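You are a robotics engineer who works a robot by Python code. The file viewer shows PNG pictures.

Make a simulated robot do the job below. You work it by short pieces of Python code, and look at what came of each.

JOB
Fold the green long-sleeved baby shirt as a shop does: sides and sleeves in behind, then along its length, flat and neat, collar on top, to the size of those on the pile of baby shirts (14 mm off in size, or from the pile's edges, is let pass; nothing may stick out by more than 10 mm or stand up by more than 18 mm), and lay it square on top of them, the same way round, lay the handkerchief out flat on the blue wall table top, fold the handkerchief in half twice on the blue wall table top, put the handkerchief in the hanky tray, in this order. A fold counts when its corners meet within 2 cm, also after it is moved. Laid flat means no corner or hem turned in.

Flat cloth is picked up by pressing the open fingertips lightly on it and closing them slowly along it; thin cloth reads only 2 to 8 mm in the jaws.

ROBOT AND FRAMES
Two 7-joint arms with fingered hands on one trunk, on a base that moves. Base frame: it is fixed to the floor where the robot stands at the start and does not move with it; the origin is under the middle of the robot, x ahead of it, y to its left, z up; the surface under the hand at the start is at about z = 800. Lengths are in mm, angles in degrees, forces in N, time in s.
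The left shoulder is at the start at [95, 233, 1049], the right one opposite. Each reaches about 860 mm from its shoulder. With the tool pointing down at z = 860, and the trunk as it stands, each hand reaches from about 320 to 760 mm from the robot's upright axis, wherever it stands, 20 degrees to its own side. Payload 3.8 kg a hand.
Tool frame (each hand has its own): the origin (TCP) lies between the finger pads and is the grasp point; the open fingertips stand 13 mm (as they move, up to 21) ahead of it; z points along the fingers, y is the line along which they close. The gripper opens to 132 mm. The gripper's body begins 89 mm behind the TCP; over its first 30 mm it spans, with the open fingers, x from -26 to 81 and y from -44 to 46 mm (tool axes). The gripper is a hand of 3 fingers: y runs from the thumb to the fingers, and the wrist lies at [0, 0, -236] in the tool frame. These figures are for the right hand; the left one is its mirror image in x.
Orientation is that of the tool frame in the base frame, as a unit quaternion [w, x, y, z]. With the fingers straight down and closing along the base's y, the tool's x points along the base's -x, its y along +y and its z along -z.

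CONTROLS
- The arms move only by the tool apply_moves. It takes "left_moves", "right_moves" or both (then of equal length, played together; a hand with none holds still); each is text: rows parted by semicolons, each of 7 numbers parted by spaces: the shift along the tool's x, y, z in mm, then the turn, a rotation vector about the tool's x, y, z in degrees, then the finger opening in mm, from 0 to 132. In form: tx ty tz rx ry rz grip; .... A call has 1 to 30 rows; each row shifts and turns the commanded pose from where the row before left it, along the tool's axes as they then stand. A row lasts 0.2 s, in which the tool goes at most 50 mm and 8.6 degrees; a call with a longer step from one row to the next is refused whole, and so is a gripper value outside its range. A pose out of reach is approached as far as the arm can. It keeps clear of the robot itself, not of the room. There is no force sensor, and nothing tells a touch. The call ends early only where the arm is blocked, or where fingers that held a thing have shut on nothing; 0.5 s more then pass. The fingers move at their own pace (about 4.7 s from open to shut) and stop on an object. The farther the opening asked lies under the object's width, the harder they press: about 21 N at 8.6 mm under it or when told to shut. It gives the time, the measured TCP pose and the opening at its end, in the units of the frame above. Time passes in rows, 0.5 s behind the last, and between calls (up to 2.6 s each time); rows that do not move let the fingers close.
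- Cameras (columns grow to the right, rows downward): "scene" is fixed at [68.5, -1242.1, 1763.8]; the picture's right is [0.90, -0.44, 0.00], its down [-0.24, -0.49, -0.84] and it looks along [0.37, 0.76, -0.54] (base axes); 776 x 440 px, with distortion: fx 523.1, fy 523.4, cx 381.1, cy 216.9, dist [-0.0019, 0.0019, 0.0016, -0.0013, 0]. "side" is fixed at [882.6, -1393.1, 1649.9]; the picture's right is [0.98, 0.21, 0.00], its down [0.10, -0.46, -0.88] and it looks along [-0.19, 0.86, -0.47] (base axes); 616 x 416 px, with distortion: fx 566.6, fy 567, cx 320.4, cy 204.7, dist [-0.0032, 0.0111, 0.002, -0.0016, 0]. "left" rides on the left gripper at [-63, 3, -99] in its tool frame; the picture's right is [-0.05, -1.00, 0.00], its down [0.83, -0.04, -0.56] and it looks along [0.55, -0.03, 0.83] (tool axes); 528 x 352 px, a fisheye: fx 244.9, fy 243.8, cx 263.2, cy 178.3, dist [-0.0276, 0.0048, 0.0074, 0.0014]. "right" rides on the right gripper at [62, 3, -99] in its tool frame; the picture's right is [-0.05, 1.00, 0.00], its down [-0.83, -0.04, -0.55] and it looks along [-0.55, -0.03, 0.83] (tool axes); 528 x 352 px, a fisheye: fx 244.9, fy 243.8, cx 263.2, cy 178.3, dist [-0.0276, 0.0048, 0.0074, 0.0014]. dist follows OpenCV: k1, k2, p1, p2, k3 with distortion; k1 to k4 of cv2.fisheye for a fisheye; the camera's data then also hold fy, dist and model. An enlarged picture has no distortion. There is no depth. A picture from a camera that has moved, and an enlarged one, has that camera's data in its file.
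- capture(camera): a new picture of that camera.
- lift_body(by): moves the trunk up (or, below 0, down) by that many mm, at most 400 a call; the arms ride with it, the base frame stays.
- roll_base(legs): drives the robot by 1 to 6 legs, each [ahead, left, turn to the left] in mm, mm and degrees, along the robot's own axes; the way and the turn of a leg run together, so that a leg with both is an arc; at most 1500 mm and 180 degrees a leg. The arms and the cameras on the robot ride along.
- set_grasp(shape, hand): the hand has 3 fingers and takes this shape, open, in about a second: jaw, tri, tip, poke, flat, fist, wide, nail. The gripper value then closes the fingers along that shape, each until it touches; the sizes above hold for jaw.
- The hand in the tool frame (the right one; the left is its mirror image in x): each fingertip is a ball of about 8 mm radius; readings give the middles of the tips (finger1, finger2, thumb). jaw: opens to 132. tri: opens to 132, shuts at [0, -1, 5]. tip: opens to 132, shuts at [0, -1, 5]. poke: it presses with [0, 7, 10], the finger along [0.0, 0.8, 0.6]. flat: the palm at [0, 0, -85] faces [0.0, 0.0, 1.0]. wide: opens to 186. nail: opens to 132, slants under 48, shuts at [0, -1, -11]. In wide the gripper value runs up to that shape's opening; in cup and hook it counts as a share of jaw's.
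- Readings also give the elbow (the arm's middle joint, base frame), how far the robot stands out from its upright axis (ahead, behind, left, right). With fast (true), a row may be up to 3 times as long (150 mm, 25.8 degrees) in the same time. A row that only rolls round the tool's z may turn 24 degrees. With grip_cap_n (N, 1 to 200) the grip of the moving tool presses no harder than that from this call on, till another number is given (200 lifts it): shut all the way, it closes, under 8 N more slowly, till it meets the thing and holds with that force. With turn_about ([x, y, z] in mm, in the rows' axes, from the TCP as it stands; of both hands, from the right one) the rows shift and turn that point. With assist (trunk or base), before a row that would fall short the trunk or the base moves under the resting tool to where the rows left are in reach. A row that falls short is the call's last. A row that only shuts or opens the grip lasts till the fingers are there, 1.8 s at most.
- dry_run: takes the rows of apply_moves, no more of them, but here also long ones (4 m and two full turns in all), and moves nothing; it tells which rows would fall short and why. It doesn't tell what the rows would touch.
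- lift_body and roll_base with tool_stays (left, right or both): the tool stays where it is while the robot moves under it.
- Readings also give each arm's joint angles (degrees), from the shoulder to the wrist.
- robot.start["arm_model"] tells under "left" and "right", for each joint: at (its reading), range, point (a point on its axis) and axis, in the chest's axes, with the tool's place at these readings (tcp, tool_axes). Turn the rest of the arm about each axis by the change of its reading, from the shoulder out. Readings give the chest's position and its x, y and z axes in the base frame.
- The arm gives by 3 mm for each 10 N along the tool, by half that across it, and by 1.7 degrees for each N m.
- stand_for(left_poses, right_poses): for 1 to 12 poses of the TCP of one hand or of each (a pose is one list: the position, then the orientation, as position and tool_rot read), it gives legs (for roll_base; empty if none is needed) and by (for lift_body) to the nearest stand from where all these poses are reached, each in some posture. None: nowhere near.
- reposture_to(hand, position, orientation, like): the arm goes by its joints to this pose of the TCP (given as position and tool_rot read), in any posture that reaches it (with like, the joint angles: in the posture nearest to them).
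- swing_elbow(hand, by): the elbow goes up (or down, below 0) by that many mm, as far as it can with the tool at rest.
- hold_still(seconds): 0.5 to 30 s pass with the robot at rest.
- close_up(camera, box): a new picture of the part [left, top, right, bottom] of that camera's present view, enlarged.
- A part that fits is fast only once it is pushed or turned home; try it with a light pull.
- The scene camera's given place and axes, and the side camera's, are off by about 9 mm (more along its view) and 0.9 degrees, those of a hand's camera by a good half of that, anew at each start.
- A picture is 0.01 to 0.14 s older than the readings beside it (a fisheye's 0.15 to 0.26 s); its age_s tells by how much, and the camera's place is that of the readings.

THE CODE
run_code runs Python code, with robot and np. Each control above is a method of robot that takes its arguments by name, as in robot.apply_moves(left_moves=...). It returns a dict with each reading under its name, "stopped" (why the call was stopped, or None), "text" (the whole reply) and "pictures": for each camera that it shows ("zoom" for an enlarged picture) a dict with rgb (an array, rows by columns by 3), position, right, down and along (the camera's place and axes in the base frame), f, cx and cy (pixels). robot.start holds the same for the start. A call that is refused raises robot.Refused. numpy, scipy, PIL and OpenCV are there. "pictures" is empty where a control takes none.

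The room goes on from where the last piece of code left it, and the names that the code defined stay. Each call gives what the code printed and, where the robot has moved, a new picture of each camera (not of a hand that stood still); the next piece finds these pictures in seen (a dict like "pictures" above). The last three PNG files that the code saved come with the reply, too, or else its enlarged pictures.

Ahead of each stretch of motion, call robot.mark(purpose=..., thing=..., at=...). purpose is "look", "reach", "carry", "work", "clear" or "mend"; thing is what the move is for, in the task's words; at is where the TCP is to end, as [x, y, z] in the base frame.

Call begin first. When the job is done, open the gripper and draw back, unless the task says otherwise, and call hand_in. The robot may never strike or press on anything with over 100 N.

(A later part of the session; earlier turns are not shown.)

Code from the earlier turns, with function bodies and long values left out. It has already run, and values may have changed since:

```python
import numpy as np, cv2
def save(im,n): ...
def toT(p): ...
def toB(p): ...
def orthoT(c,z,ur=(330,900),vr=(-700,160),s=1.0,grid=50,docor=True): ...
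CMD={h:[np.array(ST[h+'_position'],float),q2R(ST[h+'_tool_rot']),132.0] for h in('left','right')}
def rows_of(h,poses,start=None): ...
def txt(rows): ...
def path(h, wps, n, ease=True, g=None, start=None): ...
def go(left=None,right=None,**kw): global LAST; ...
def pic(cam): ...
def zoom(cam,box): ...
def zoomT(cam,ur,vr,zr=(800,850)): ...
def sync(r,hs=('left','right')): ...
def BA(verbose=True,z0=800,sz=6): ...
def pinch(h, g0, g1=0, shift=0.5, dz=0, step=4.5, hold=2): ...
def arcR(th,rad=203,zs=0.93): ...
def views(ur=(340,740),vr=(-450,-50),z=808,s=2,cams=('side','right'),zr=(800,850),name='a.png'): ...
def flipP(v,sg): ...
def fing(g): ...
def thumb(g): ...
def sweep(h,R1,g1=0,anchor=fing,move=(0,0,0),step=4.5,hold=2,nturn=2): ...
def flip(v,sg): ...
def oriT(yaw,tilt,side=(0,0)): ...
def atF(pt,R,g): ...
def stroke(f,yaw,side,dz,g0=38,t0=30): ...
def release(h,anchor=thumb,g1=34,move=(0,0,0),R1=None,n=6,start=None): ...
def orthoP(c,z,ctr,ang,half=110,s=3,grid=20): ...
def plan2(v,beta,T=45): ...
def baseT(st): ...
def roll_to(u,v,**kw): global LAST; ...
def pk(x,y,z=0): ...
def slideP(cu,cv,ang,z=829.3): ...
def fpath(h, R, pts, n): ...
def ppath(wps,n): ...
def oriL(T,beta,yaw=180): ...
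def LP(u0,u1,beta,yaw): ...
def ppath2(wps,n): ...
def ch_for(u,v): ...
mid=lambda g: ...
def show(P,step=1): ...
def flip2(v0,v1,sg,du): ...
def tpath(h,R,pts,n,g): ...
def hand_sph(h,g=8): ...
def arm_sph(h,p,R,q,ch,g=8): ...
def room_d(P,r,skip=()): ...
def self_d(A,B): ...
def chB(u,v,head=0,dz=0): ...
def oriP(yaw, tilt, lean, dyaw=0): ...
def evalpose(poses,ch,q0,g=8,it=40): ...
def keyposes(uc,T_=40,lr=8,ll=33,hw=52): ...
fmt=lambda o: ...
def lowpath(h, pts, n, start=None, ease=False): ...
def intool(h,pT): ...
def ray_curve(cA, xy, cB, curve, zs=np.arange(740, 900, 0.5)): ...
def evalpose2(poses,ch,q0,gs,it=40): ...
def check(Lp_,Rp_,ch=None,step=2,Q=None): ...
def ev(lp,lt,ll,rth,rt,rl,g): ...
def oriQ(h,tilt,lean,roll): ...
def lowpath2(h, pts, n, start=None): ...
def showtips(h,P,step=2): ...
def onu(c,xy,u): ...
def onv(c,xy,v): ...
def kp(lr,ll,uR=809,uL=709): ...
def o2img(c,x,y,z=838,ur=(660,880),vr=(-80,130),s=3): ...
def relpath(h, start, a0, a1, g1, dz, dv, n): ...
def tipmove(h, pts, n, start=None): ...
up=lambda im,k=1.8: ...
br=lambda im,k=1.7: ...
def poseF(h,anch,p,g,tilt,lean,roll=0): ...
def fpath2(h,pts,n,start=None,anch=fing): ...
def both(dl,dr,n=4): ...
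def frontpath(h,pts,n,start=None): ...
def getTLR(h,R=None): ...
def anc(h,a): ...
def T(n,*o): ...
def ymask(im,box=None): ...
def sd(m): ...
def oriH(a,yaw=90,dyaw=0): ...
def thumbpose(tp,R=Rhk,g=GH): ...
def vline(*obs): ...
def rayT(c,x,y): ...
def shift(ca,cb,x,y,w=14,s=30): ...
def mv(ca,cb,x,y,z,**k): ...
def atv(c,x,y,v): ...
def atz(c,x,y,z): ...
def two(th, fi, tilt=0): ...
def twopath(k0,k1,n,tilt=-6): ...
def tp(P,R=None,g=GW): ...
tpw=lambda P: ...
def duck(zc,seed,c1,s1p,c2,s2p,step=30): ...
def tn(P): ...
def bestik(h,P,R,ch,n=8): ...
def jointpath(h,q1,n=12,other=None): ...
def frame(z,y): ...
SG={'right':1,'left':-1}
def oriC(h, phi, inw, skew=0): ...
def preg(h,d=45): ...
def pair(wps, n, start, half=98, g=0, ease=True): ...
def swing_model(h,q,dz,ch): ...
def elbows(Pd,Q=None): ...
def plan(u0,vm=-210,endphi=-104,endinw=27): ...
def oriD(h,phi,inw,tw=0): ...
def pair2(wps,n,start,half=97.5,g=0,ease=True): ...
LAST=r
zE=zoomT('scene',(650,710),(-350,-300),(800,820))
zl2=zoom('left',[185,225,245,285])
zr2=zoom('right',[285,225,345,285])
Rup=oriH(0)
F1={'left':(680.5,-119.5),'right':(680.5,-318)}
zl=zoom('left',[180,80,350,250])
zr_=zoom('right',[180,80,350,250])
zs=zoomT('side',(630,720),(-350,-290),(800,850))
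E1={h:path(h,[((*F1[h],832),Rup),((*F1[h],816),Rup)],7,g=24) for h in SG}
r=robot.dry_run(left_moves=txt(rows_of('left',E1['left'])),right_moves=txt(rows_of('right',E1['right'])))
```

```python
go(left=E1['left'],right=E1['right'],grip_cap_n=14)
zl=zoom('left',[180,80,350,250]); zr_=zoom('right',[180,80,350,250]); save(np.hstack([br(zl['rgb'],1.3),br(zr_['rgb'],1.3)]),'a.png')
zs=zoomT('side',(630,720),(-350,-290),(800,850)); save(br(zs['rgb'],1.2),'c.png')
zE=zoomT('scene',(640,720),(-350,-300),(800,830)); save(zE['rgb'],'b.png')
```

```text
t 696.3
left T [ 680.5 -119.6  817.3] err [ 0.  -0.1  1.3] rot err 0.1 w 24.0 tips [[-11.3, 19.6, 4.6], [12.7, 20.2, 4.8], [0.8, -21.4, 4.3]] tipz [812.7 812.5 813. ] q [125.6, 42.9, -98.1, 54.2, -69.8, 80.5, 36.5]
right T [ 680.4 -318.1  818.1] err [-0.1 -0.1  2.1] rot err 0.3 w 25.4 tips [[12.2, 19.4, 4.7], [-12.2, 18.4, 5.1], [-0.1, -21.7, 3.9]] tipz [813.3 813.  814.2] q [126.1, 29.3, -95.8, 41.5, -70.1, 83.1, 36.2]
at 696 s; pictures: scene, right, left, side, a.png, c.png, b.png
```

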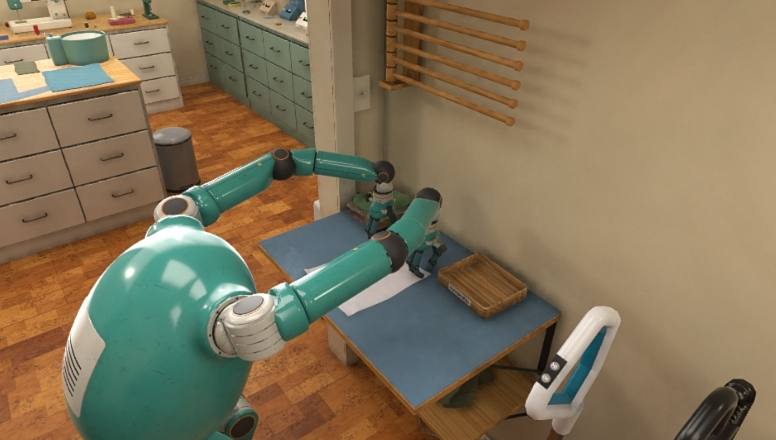

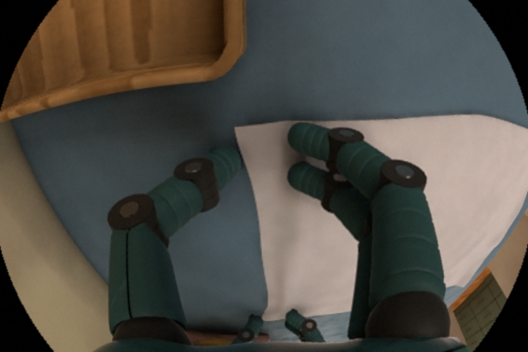

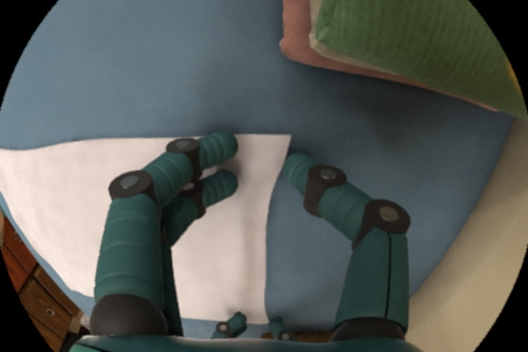

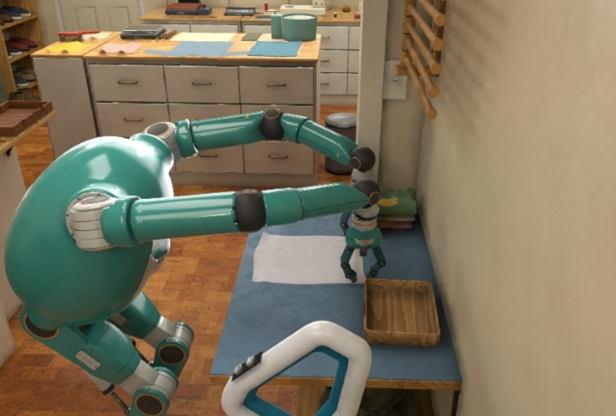

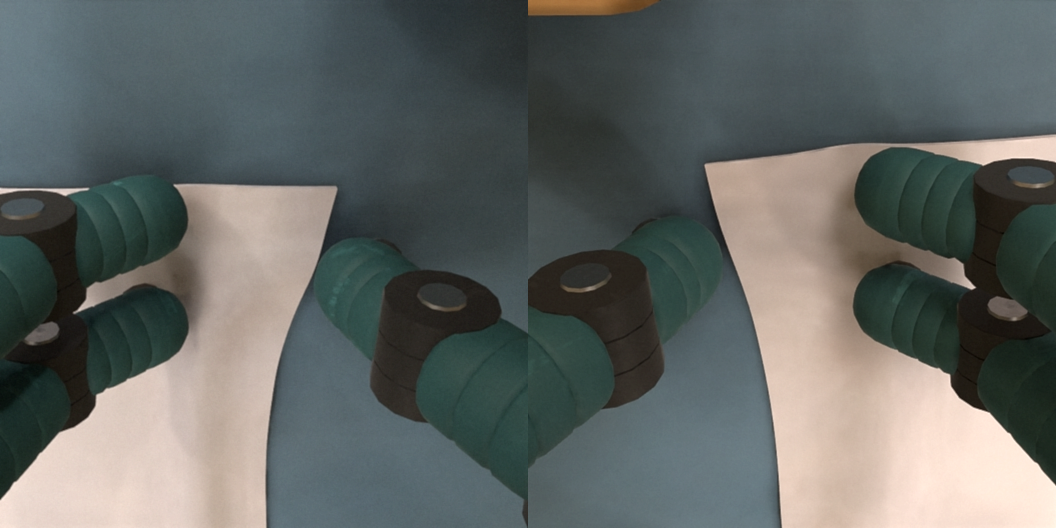

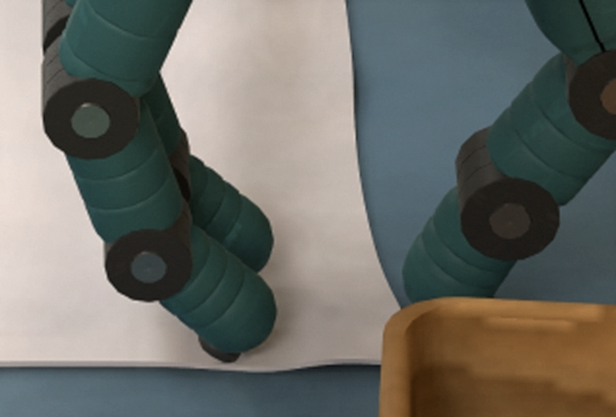

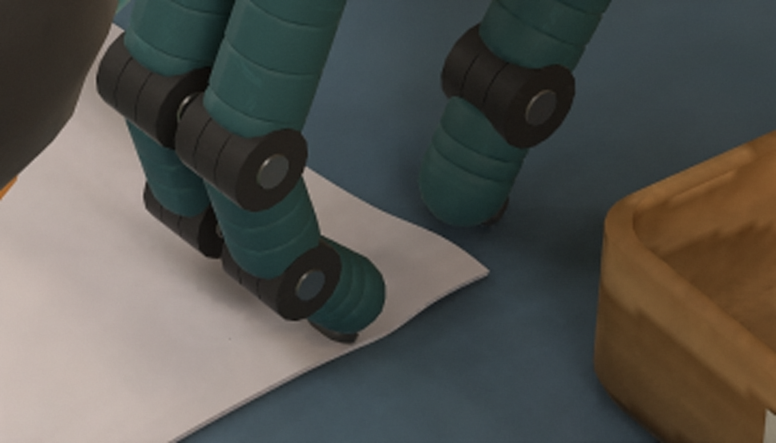

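```python
Rt4=oriH(-4)
def closeat(h,fpos,R,g0,n=7,zend=0,dirn=None):
    out=[]
    for k in range(n+1):
        g=g0*(1-k/n); y=4+(g0/2+8-4)*(1-k/n)
        out.append((toB(np.array(fpos)+np.array([0,0,zend*k/n]))-R@np.array([0,y,5.0]),R,float(g)))
    return out
E2={h:closeat(h,(660.6,F1[h][1],811.2+(0.4 if h=='right' else 0)),Rt4,24,7,zend=-0.5) for h in SG}
for h in SG: E2[h]+=[E2[h][-1]]*3
r=robot.dry_run(left_moves=txt(rows_of('left',E2['left'])),right_moves=txt(rows_of('right',E2['right']))); print(r['text'][:100])
if 'every row' in r['text']:
    go(left=E2['left'],right=E2['right'],grip_cap_n=14)
    zl=zoom('left',[180,80,350,250]); zr_=zoom('right',[180,80,350,250]); save(np.hstack([br(zl['rgb'],1.3),br(zr_['rgb'],1.3)]),'a.png')
    zs=zoomT('side',(620,710),(-350,-290),(800,850)); save(br(zs['rgb'],1.2),'c.png')
    zE=zoomT('scene',(630,710),(-350,-300),(800,830)); save(zE['rgb'],'b.png')
```

```text
every row is in reach
left fingertips at the last pose, as now bent (base frame): [[654.0, 13.0, 811
t 698.9
left T [ 665.3 -119.9  816.1] err [ 0.4 -0.4  0.7] rot err 0.2 w 1.9 tips [[-11.4, 2.1, 2.1], [12.0, 4.2, 2.0], [0.1, -1.2, 0.3]] tipz [814.2 814.4 815.7] q [125.2, 42.6, -97.5, 53.6, -67.9, 84.0, 36.0]
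right T [ 664.2 -317.9  816.6] err [-0.7  0.1  0.8] rot err 0.2 w 5.3 tips [[12.7, 2.6, 1.7], [-12.7, 6.6, 2.9], [0.4, -5.4, -0.1]] tipz [815.1 814.1 816.3] q [125.8, 29.0, -95.3, 41.1, -68.5, 86.6, 36.0]
at 699 s; pictures: scene, right, left, side, a.png, c.png, b.png
```

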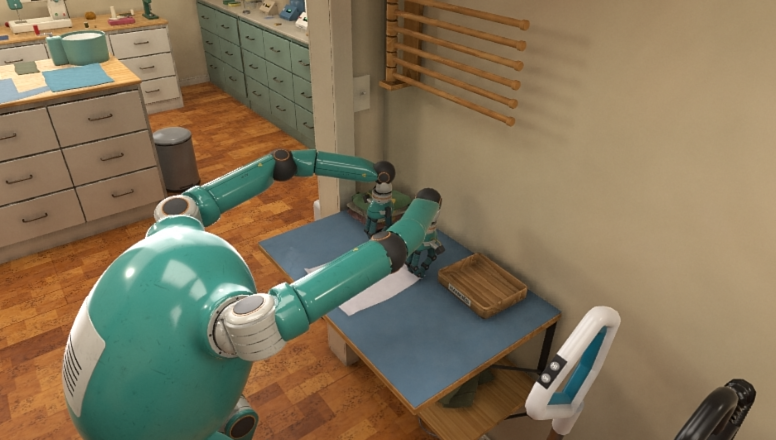

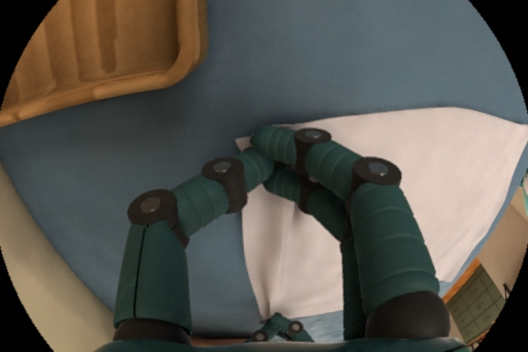

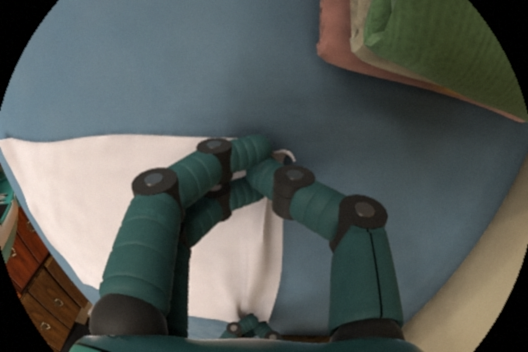

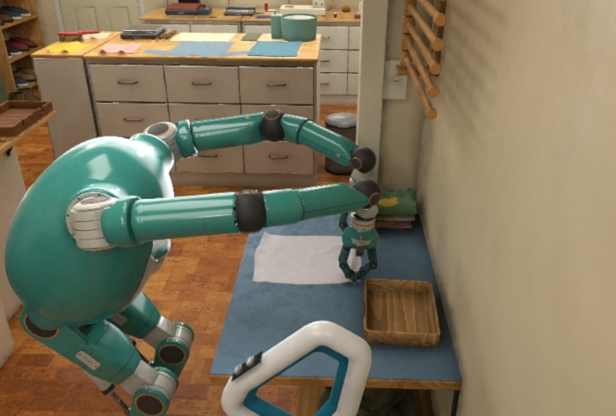

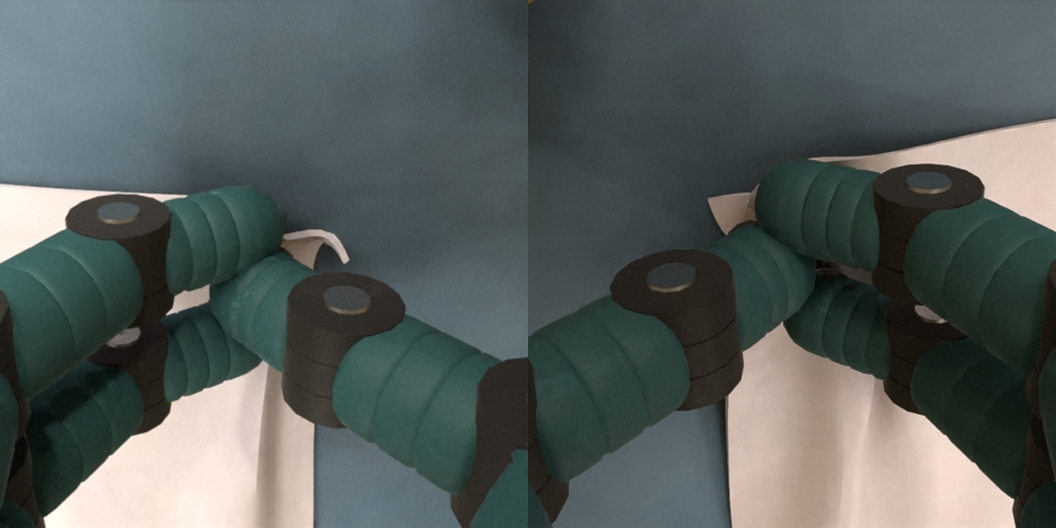

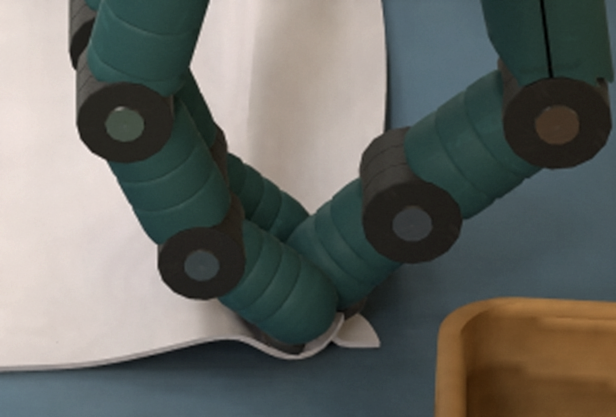

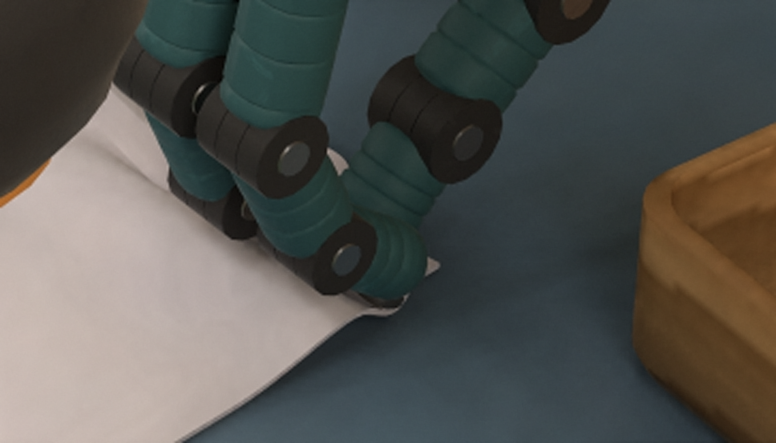

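```python
E3={h:path(h,[((660,F1[h][1],836),oriH(-2))],5,g=0) for h in SG}
robot.mark(purpose='work',thing='handkerchief: first fold, far corners onto near corners',at=[float(x) for x in toB((415,-320,824))])
go(left=E3['left'],right=E3['right'],grip_cap_n=14)
zl=zoom('left',[180,80,350,250]); zr_=zoom('right',[180,80,350,250]); save(np.hstack([br(zl['rgb'],1.3),br(zr_['rgb'],1.3)]),'a.png')
zs=zoomT('side',(620,710),(-350,-290),(800,850)); save(br(zs['rgb'],1.2),'c.png')
zE=zoomT('scene',(630,710),(-350,-300),(800,840)); save(zE['rgb'],'b.png')
```

```text
t 700.4
left T [ 660.4 -119.5  835.1] err [ 0.4 -0.  -0.9] rot err 0.2 w 0.0 tips [[-11.9, 2.0, 2.8], [12.1, 2.9, 3.3], [0.1, -1.2, 0.3]] tipz [832.3 832.  834.8] q [127.3, 45.9, -97.3, 59.7, -68.8, 83.0, 39.2]
right T [ 659.7 -317.7  835.5] err [-0.3  0.3 -0.5] rot err 0.3 w 5.0 tips [[12.7, 2.6, 1.7], [-11.8, 5.3, 2.7], [-0.1, -3.6, 0.3]] tipz [833.9 832.9 835.1] q [128.0, 32.5, -95.2, 48.4, -69.3, 85.4, 40.1]
at 700 s; pictures: scene, right, left, side, a.png, c.png, b.png
```

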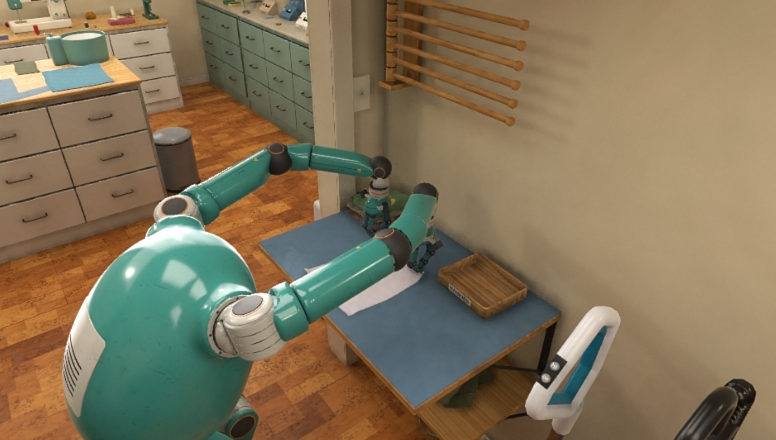

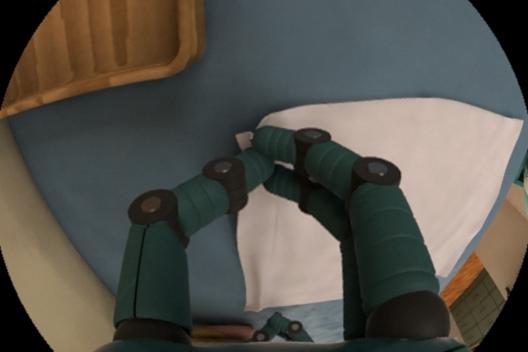

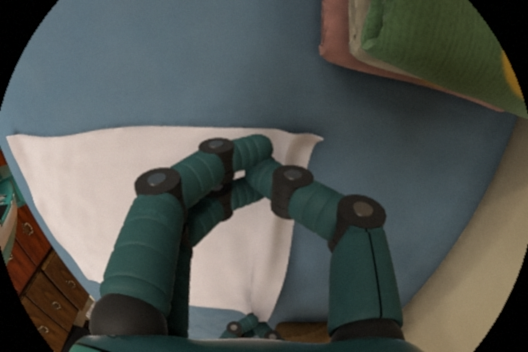

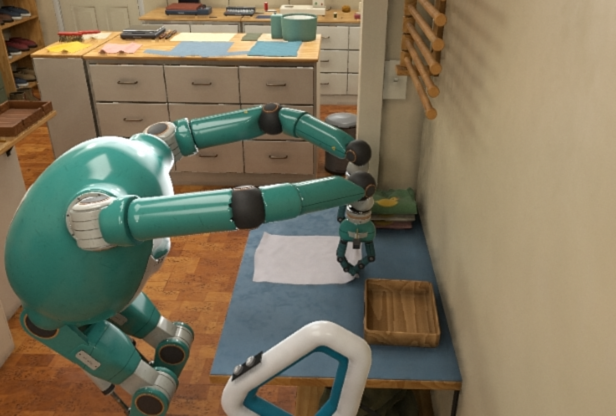

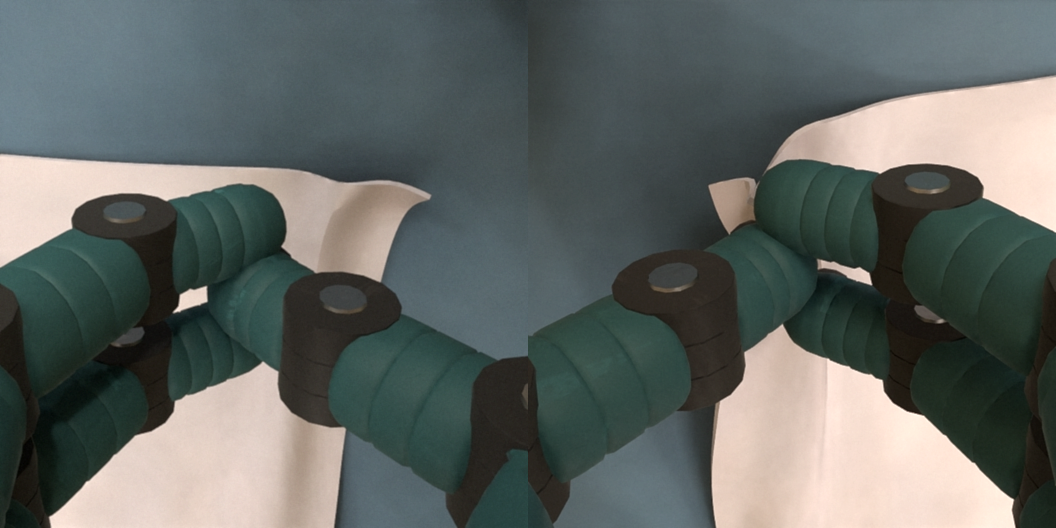

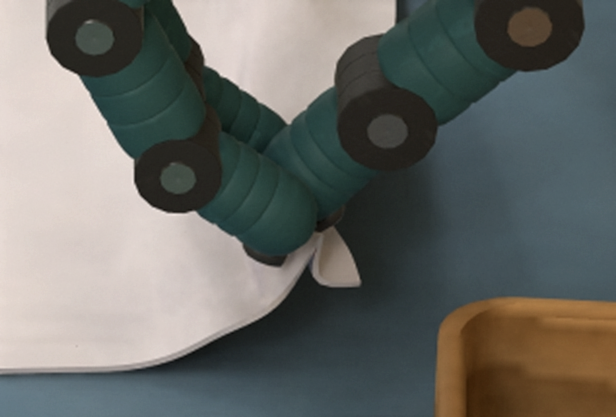

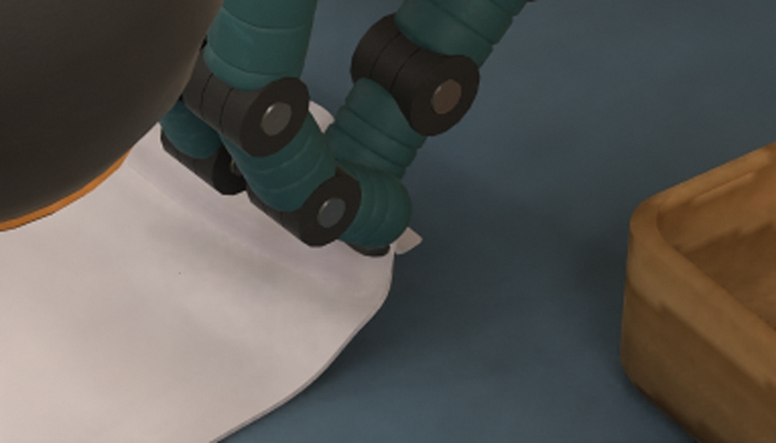

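```python
zr2=zoom('right',[225,280,285,340]); zl=zoom('left',[250,100,350,200]); zF=zoomT('scene',(640,700),(-135,-90),(800,830)); zG=zoomT('side',(640,700),(-135,-90),(800,830))
save(np.hstack([br(zl['rgb'],1.3),br(zr2['rgb'],1.3)]),'a.png'); save(zF['rgb'],'b.png'); save(zG['rgb'],'c.png')
```

```text
at 700 s; pictures: a.png, b.png, c.png
```

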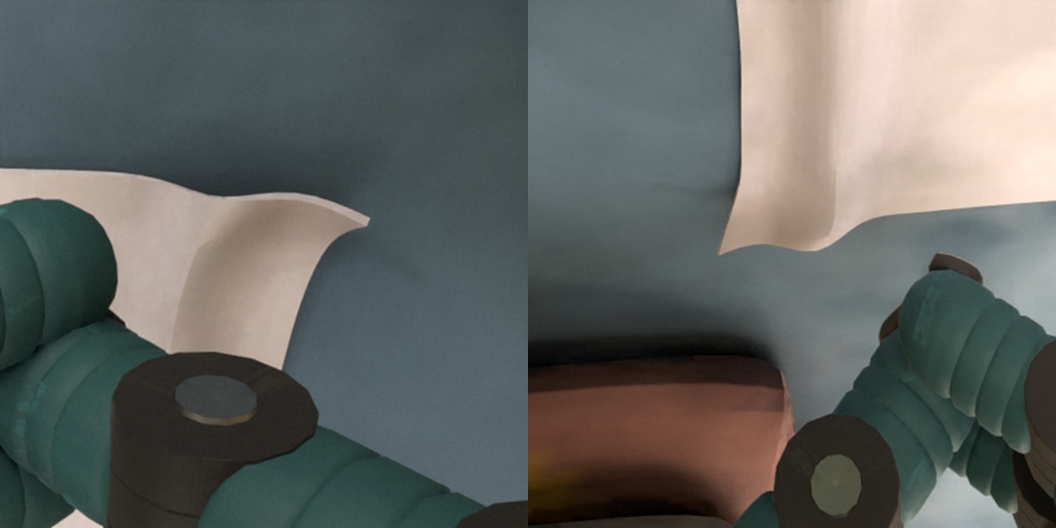

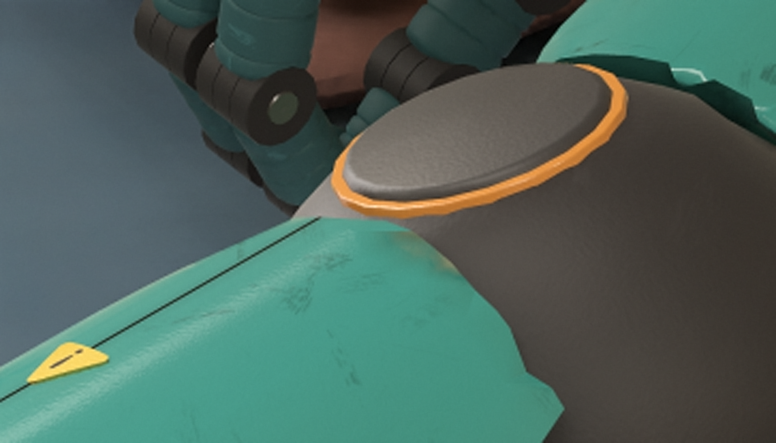

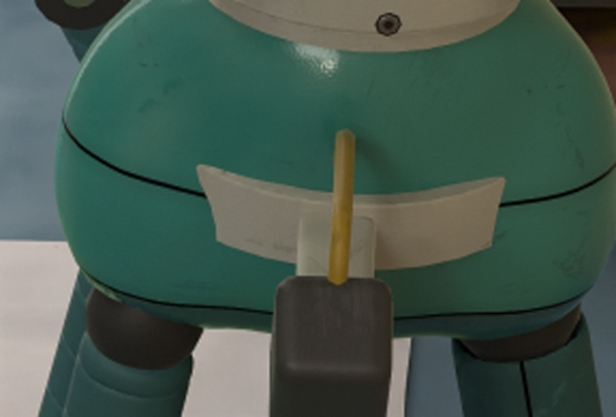

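```python
T('tip',(zl,369,220),(zr2,719-528,254)); T('ridge',(zl,215,196),(zr2,822-528,250))
for nm,(x,y) in {'hem 15':(310,290),'hem 30':(287,365),'edge':(100,172),'edge2':(0,168)}.items(): print(nm,atz(zl,x,y,806))
cl=pic('left'); save(orthoT(cl,806,(600,720),(-190,-80),6),'a.png')
```

```text
tip [ 693.4 -107.9  814.9] [0. 0.]
ridge [ 675.8 -106.2  814.5] [0.1 0.1]
hem 15 [ 690.1 -121.5  806. ]
hem 30 [ 688.8 -132.5  806. ]
edge [ 663.  -107.7  806. ]
edge2 [ 651.2 -107.9  806. ]
at 700 s; pictures: a.png
```

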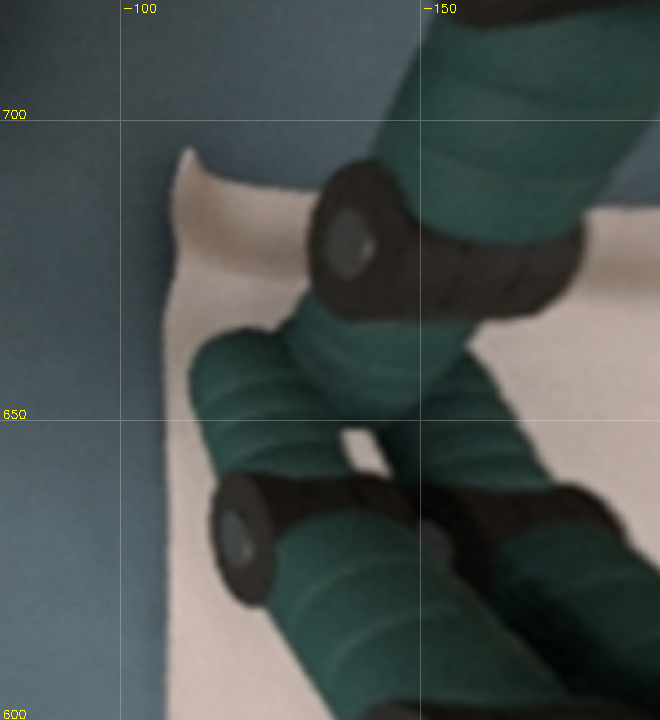

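```python
Rt1=oriH(-1)
cl0=closeat('left',(646.5,-123.5,811.2),Rt1,25,7,zend=-1.8)
p0=toT(cl0[0][0]); print(p0)
E4=path('left',[((p0[0],p0[1],833),Rt1)],5,g=[6,12,18,23,25])
E4+=[E4[-1]]; E4+=path('left',[(p0,Rt1)],4,g=25,start=E4[-1]); E4+=[E4[-1]]
robot.mark(purpose='mend',thing='far left corner of the handkerchief: pinch again',at=[float(x) for x in cl0[-1][0]])
go(left=E4+cl0[1:]+[cl0[-1]]*3,grip_cap_n=14)
zl=zoom('left',[180,80,350,250]); zr2=zoom('right',[235,275,305,345]); save(np.hstack([br(zl['rgb'],1.3),br(zr2['rgb'],1.3)]),'a.png')
```

```text
[ 667.1 -123.5  815.8]
t 704.8
left T [ 650.3 -123.7  815.5] err [-0.3 -0.2  1.2] rot err 0.1 w 4.1 tips [[-12.8, 7.3, 4.4], [12.3, 6.1, 3.5], [0.4, -6.4, 1.2]] tipz [811.2 812.1 814.2] q [126.2, 47.4, -97.8, 65.6, -70.8, 79.3, 43.2]
at 705 s; pictures: scene, left, side, a.png
```

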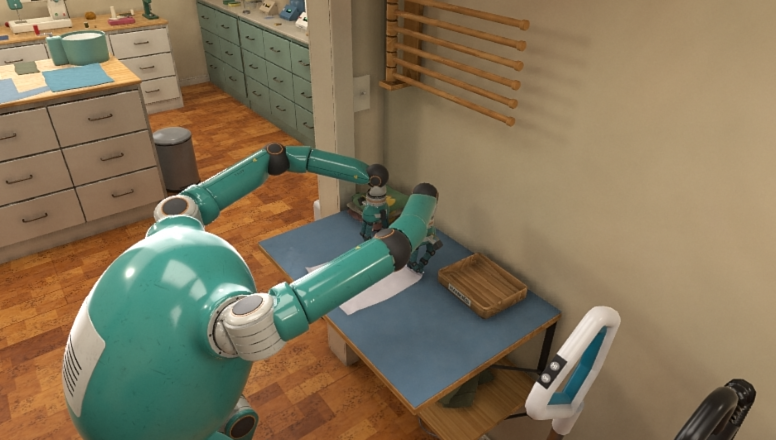

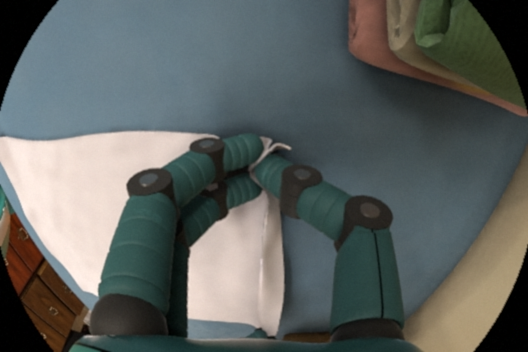

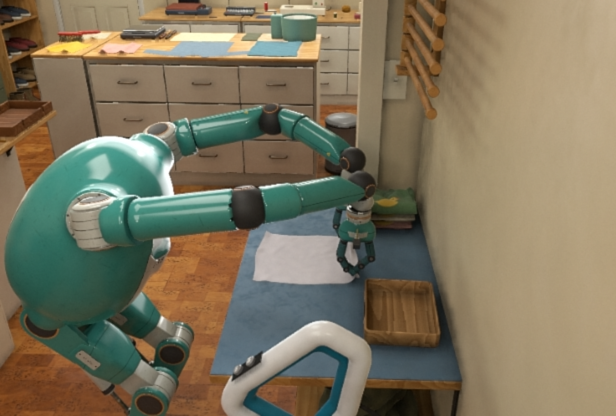

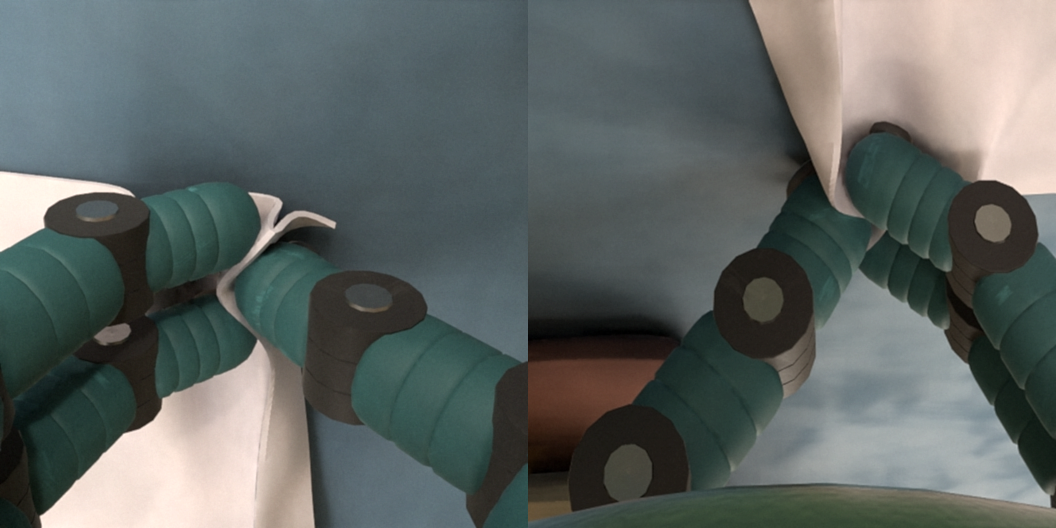

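```python
def arch(h,pts,n,g=0,start=None): return path(h,[((u,v,z),oriH(a)) for u,v,z,a in pts],n,g=g,start=start)
FL=arch('left',[(643,-123,836,0),(612,-122.5,866,3),(575,-122,896,6),(540,-121.5,908,9),(505,-121,893,12),(470,-120.5,862,15)],22)
FR=arch('right',[(648,-318,842,0),(614,-318,870,3),(575,-318.5,902,6),(538,-319,914,9),(500,-319,897,12),(462,-319.5,864,15)],22)
FL2=arch('left',[(445,-120,836,17),(432,-120,822,18)],7,start=FL[-1]); FR2=arch('right',[(435,-320,836,17),(421,-320,822,18)],7,start=FR[-1])
check(FL+FL2,FR+FR2,step=6)
r=robot.dry_run(left_moves=txt(rows_of('left',FL+FL2)),right_moves=txt(rows_of('right',FR+FR2))); print(r['text'][:100])
if 'every row' in r['text']:
    robot.mark(purpose='work',thing='handkerchief: first fold, far corners onto near corners',at=[float(x) for x in FR2[-1][0]])
    go(left=FL,right=FR,grip_cap_n=14)
    zs=zoomT('side',(380,600),(-350,-100),(800,880)); save(up(br(zs['rgb'],1.1),2),'c.png')
    zl=zoom('left',[180,80,350,250]); zr_=zoom('right',[180,80,350,250]); save(np.hstack([br(zl['rgb'],1.3),br(zr_['rgb'],1.3)]),'a.png')
```

```text
5 {'left': (0.0, 35, 'table', 44), 'right': (0.0, 34, 'table', 53), 'self': 100} [130, 55, -95, 80, -74, 80, 52] [132, 44, -94, 74, -73, 81, 55]
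11 {'left': (0.0, 34, 'table', 87), 'right': (0.0, 33, 'table', 95), 'self': 101} [135, 64, -92, 101, -77, 81, 65] [137, 53, -91, 96, -76, 81, 69]
17 {'left': (0.0, 21, 'table', 67), 'right': (0.0, 27, 'table', 69), 'self': 102} [134, 71, -90, 123, -86, 78, 82] [136, 57, -90, 117, -85, 78, 87]
23 {'left': (0.0, 12, 'table', 35), 'right': (0.0, 17, 'table', 36), 'self': 104} [130, 71, -90, 132, -95, 77, 91] [133, 57, -90, 127, -93, 78, 98]
28 {'left': (0.0, 4, 'table', 3), 'right': (0.0, 10, 'table', 3), 'self': 104} [126, 70, -91, 140, -104, 78, 101] [130, 55, -91, 134, -102, 79, 109]
every row is in reach
left fingertips at the last pose, as now bent (base frame): [[439.0, -28.0, 81
STOPPED stopped in row 8 (right hand): the held thing left the tool; the commanded pose is now the measured one
time: 706.6
left_position: [621.7, -8.0, 867.2]
left_tool_rot: [-0.021, 0.77, -0.638, 0.018]
left_gripper_width: 3.4
left_shape: jaw
left_fingertips: [[-12.1, 5.5, 4.0], [12.3, 6.1, 3.5], [0.4, -5.4, 2.2]]
left_joint angles: [133.4, 56.5, -98.6, 84.1, -72.3, 78.1, 53.5]
left_elbow: [372.9, 167.8, 1145.1]
right_position: [652.6, -200.9, 877.0]
right_tool_rot: [-0.026, 0.769, -0.638, 0.022]
right_gripper_width: 0.0
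right_shape: jaw
right_fingertips: [[12.6, 4.0, 5.0], [-12.4, 4.1, 5.9], [0.4, -4.9, 3.0]]
right_joint angles: [134.2, 45.8, -95.2, 78.5, -72.7, 79.9, 57.5]
right_elbow: [498.9, -467.0, 1144.0]
left joints allow a turn about the tool's z of: [220.0, -120.0]
right joints allow a turn about the tool's z of: [120.0, -230.0]
trunk travel left (down, up): [-338.0, 144.0]
robot x, y, heading: [57.9, -245.2, 9.4]
stands out: [650.0, 280.0, 430.0, 370.0]
chest position: [104.6, -234.8, 1037.2]
chest axes: [[0.854, 0.1436, -0.5001], [-0.1658, 0.9862, 0.0], [0.4932, 0.0829, 0.8659]]
stopped in row 8 (right hand): the held thing left the tool; the commanded pose is now the measured one
t 706.6
left T [ 609.6 -122.3  867.2] err [139.6  -1.8   5.2] rot err 11.8 w 3.4 tips [[-12.1, 5.5, 4.0], [12.3, 6.1, 3.5], [0.4, -5.4, 2.2]] tipz [862.9 863.4 865.3] q [133.4, 56.5, -98.6, 84.1, -72.3, 78.1, 53.5]
right T [ 604.5 -317.6  877. ] err [142.5   1.9  13. ] rot err 11.1 w 0.0 tips [[12.6, 4.0, 5.0], [-12.4, 4.1, 5.9], [0.4, -4.9, 3.0]] tipz [871.7 870.8 874.3] q [134.2, 45.8, -95.2, 78.5, -72.7, 79.9, 57.5]
at 707 s; pictures: scene, right, left, side, c.png, a.png
```

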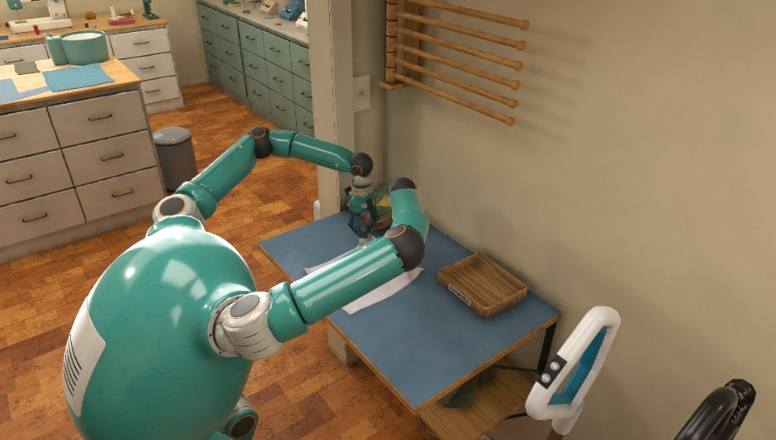

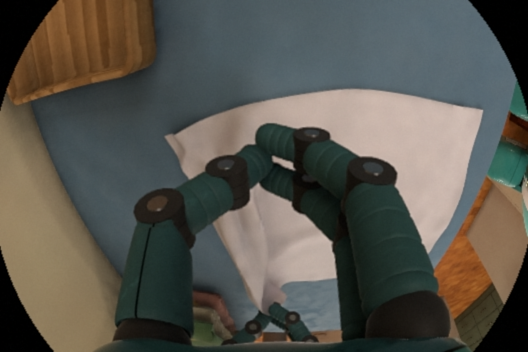

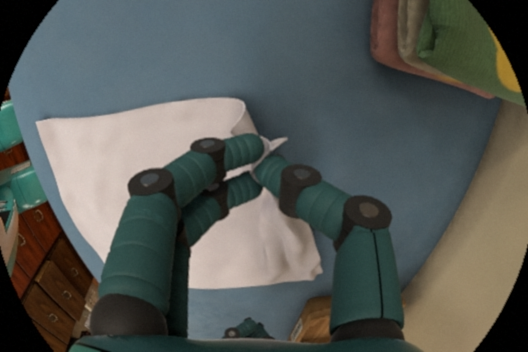

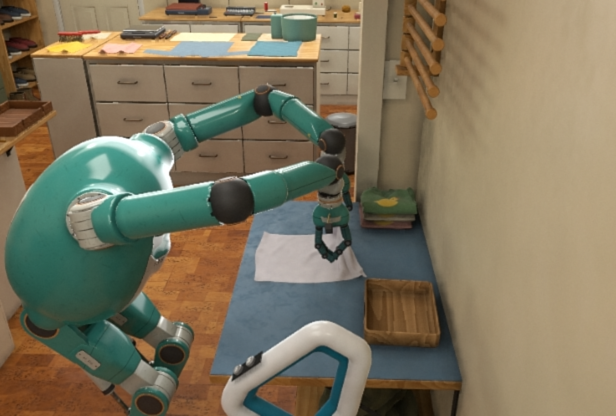

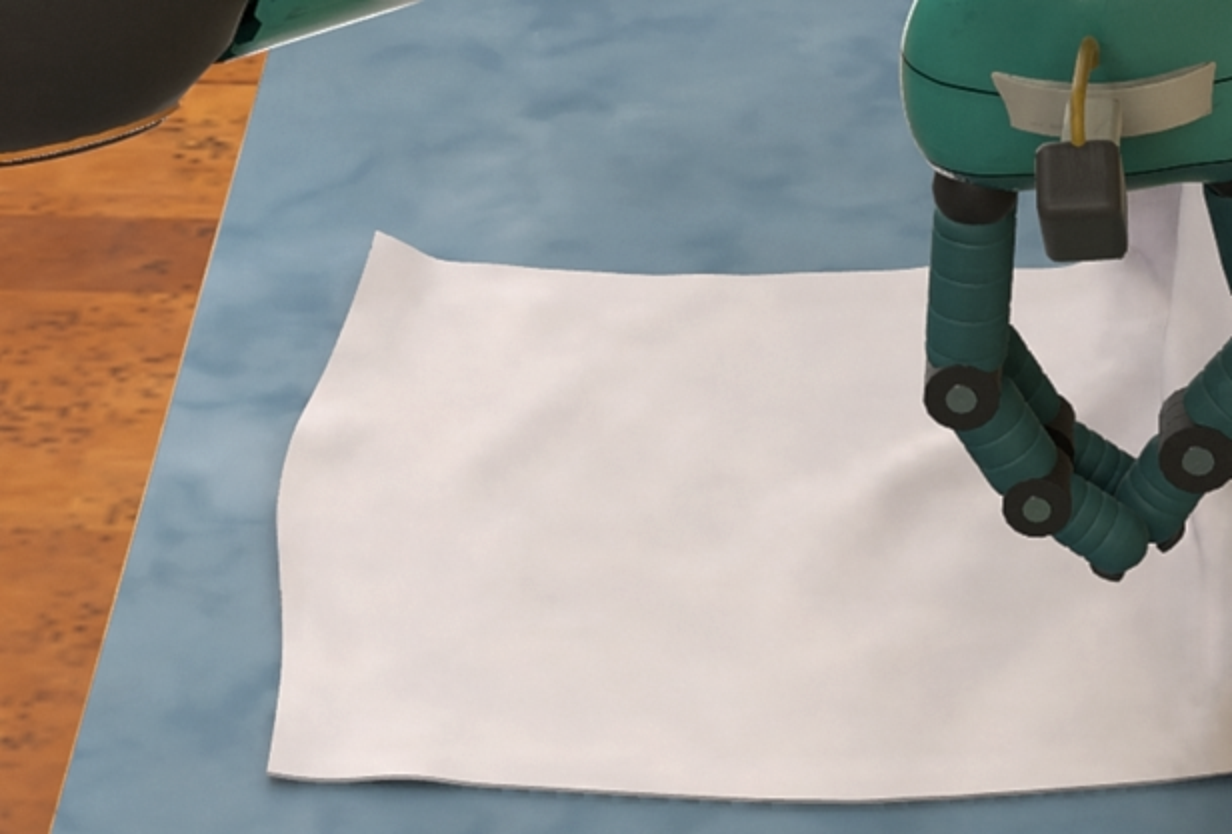

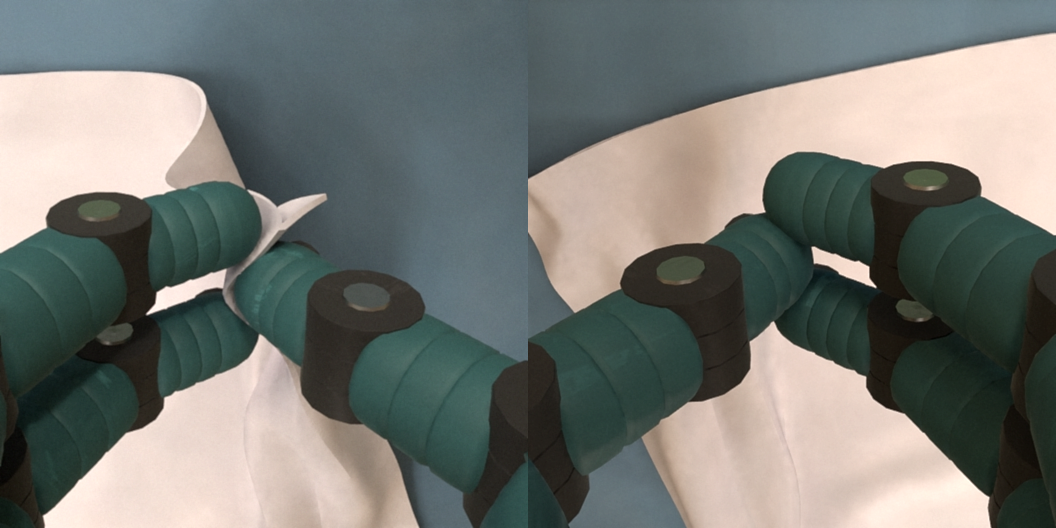

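```python
sync(LAST)
zr_=zoom('right',[140,90,280,230]); zE=zoomT('scene',(620,710),(-350,-280),(800,830)); zs=zoomT('side',(610,700),(-350,-250),(800,840))
save(br(zr_['rgb'],1.3),'a.png'); save(zE['rgb'],'b.png')
cr=pic('right'); cs_=zoomT('side',(380,720),(-360,-80),(800,830))
save(np.hstack([orthoT(cr,805,(380,720),(-370,-70),2.4),orthoT(cs_,805,(380,720),(-370,-70),2.4)]),'c.png')
```

```text
at 707 s; pictures: a.png, b.png, c.png
```

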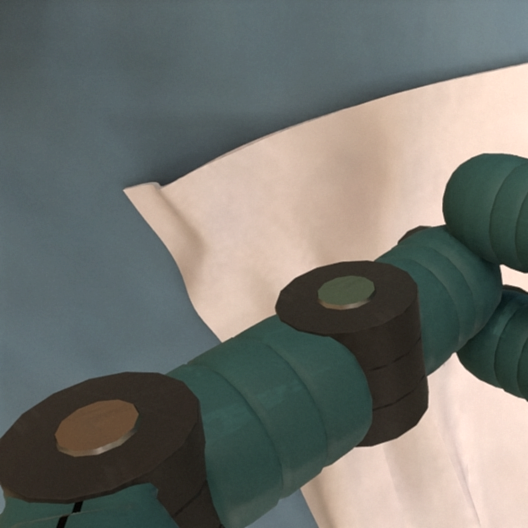

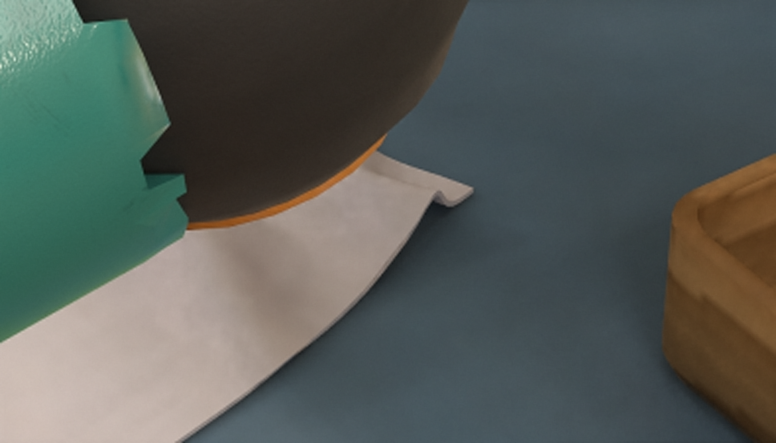

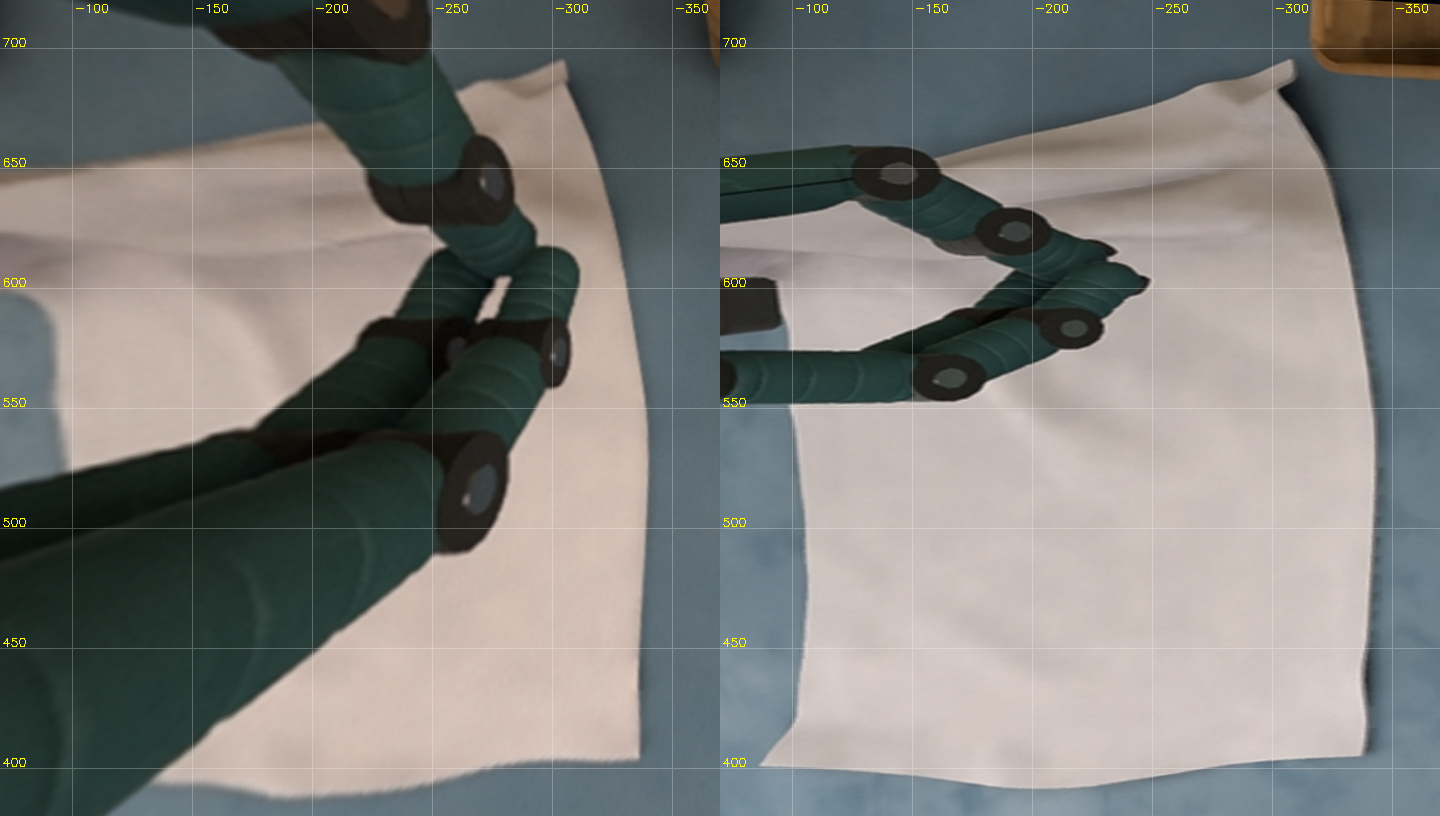

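```python
T('corner',(zr_,124,190),(zE,473,190))
Rr=oriH(-1,108)
cr0=closeat('right',(648,-306.5,811.4),Rr,25,7,zend=-1.8)
p0=toT(cr0[0][0]); print(p0)
E5=path('right',[((645,-308,862),oriH(1,100)),((p0[0],p0[1],836),Rr),(p0,Rr)],12,g=[5,10,15,20,25]+[25]*7); E5+=[E5[-1]]
showtips('right',E5[-1:],1); check([tuple(CMD['left'])],E5,step=6)
r=robot.dry_run(right_moves=txt(rows_of('right',E5+cr0[1:]))); print(r['text'][:100])
if 'every row' in r['text']:
    robot.mark(purpose='mend',thing='far right corner of the handkerchief: pinch again',at=[float(x) for x in cr0[-1][0]])
    go(right=E5,grip_cap_n=14)
    zr_=zoom('right',[180,80,350,250]); save(br(zr_['rgb'],1.3),'a.png')
```

```text
corner [ 699.1 -301.2  798. ] [0.4 0.4]
[ 667.6 -300.2  816.1]
[ 651. -318.  811.] [ 644. -295.  811.] [ 688. -294.  812.] 25
[ 651. -318.  811.] [ 644. -295.  811.] [ 688. -294.  812.] 25
5 {'left': (0.0, 35, 'table', 52), 'right': (0.0, 31, 'table', 45), 'self': 95} [132, 57, -96, 84, -74, 80, 54] [130, 36, -93, 58, -72, 84, 36]
11 {'left': (0.0, 34, 'table', 52), 'right': (0.0, 30, 'table', 1), 'self': 102} [130, 57, -94, 84, -75, 81, 54] [125, 28, -93, 43, -72, 85, 21]
12 {'left': (0.0, 34, 'table', 52), 'right': (0.0, 30, 'table', 1), 'self': 102} [130, 57, -92, 84, -76, 81, 55] [125, 28, -93, 43, -73, 85, 21]
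every row is in reach
right fingertips at the last pose, as now bent (base frame): [[699.0, -192.0, 
t 709.5
right T [ 668.2 -299.6  818.6] err [0.6 0.5 2.5] rot err 0.2 w 25.2 tips [[11.7, 20.2, 5.0], [-12.0, 20.4, 5.3], [0.3, -21.5, 3.3]] tipz [813.8 813.7 815. ] q [125.8, 28.1, -93.2, 42.9, -71.9, 84.6, 20.9]
at 710 s; pictures: scene, right, side, a.png
```

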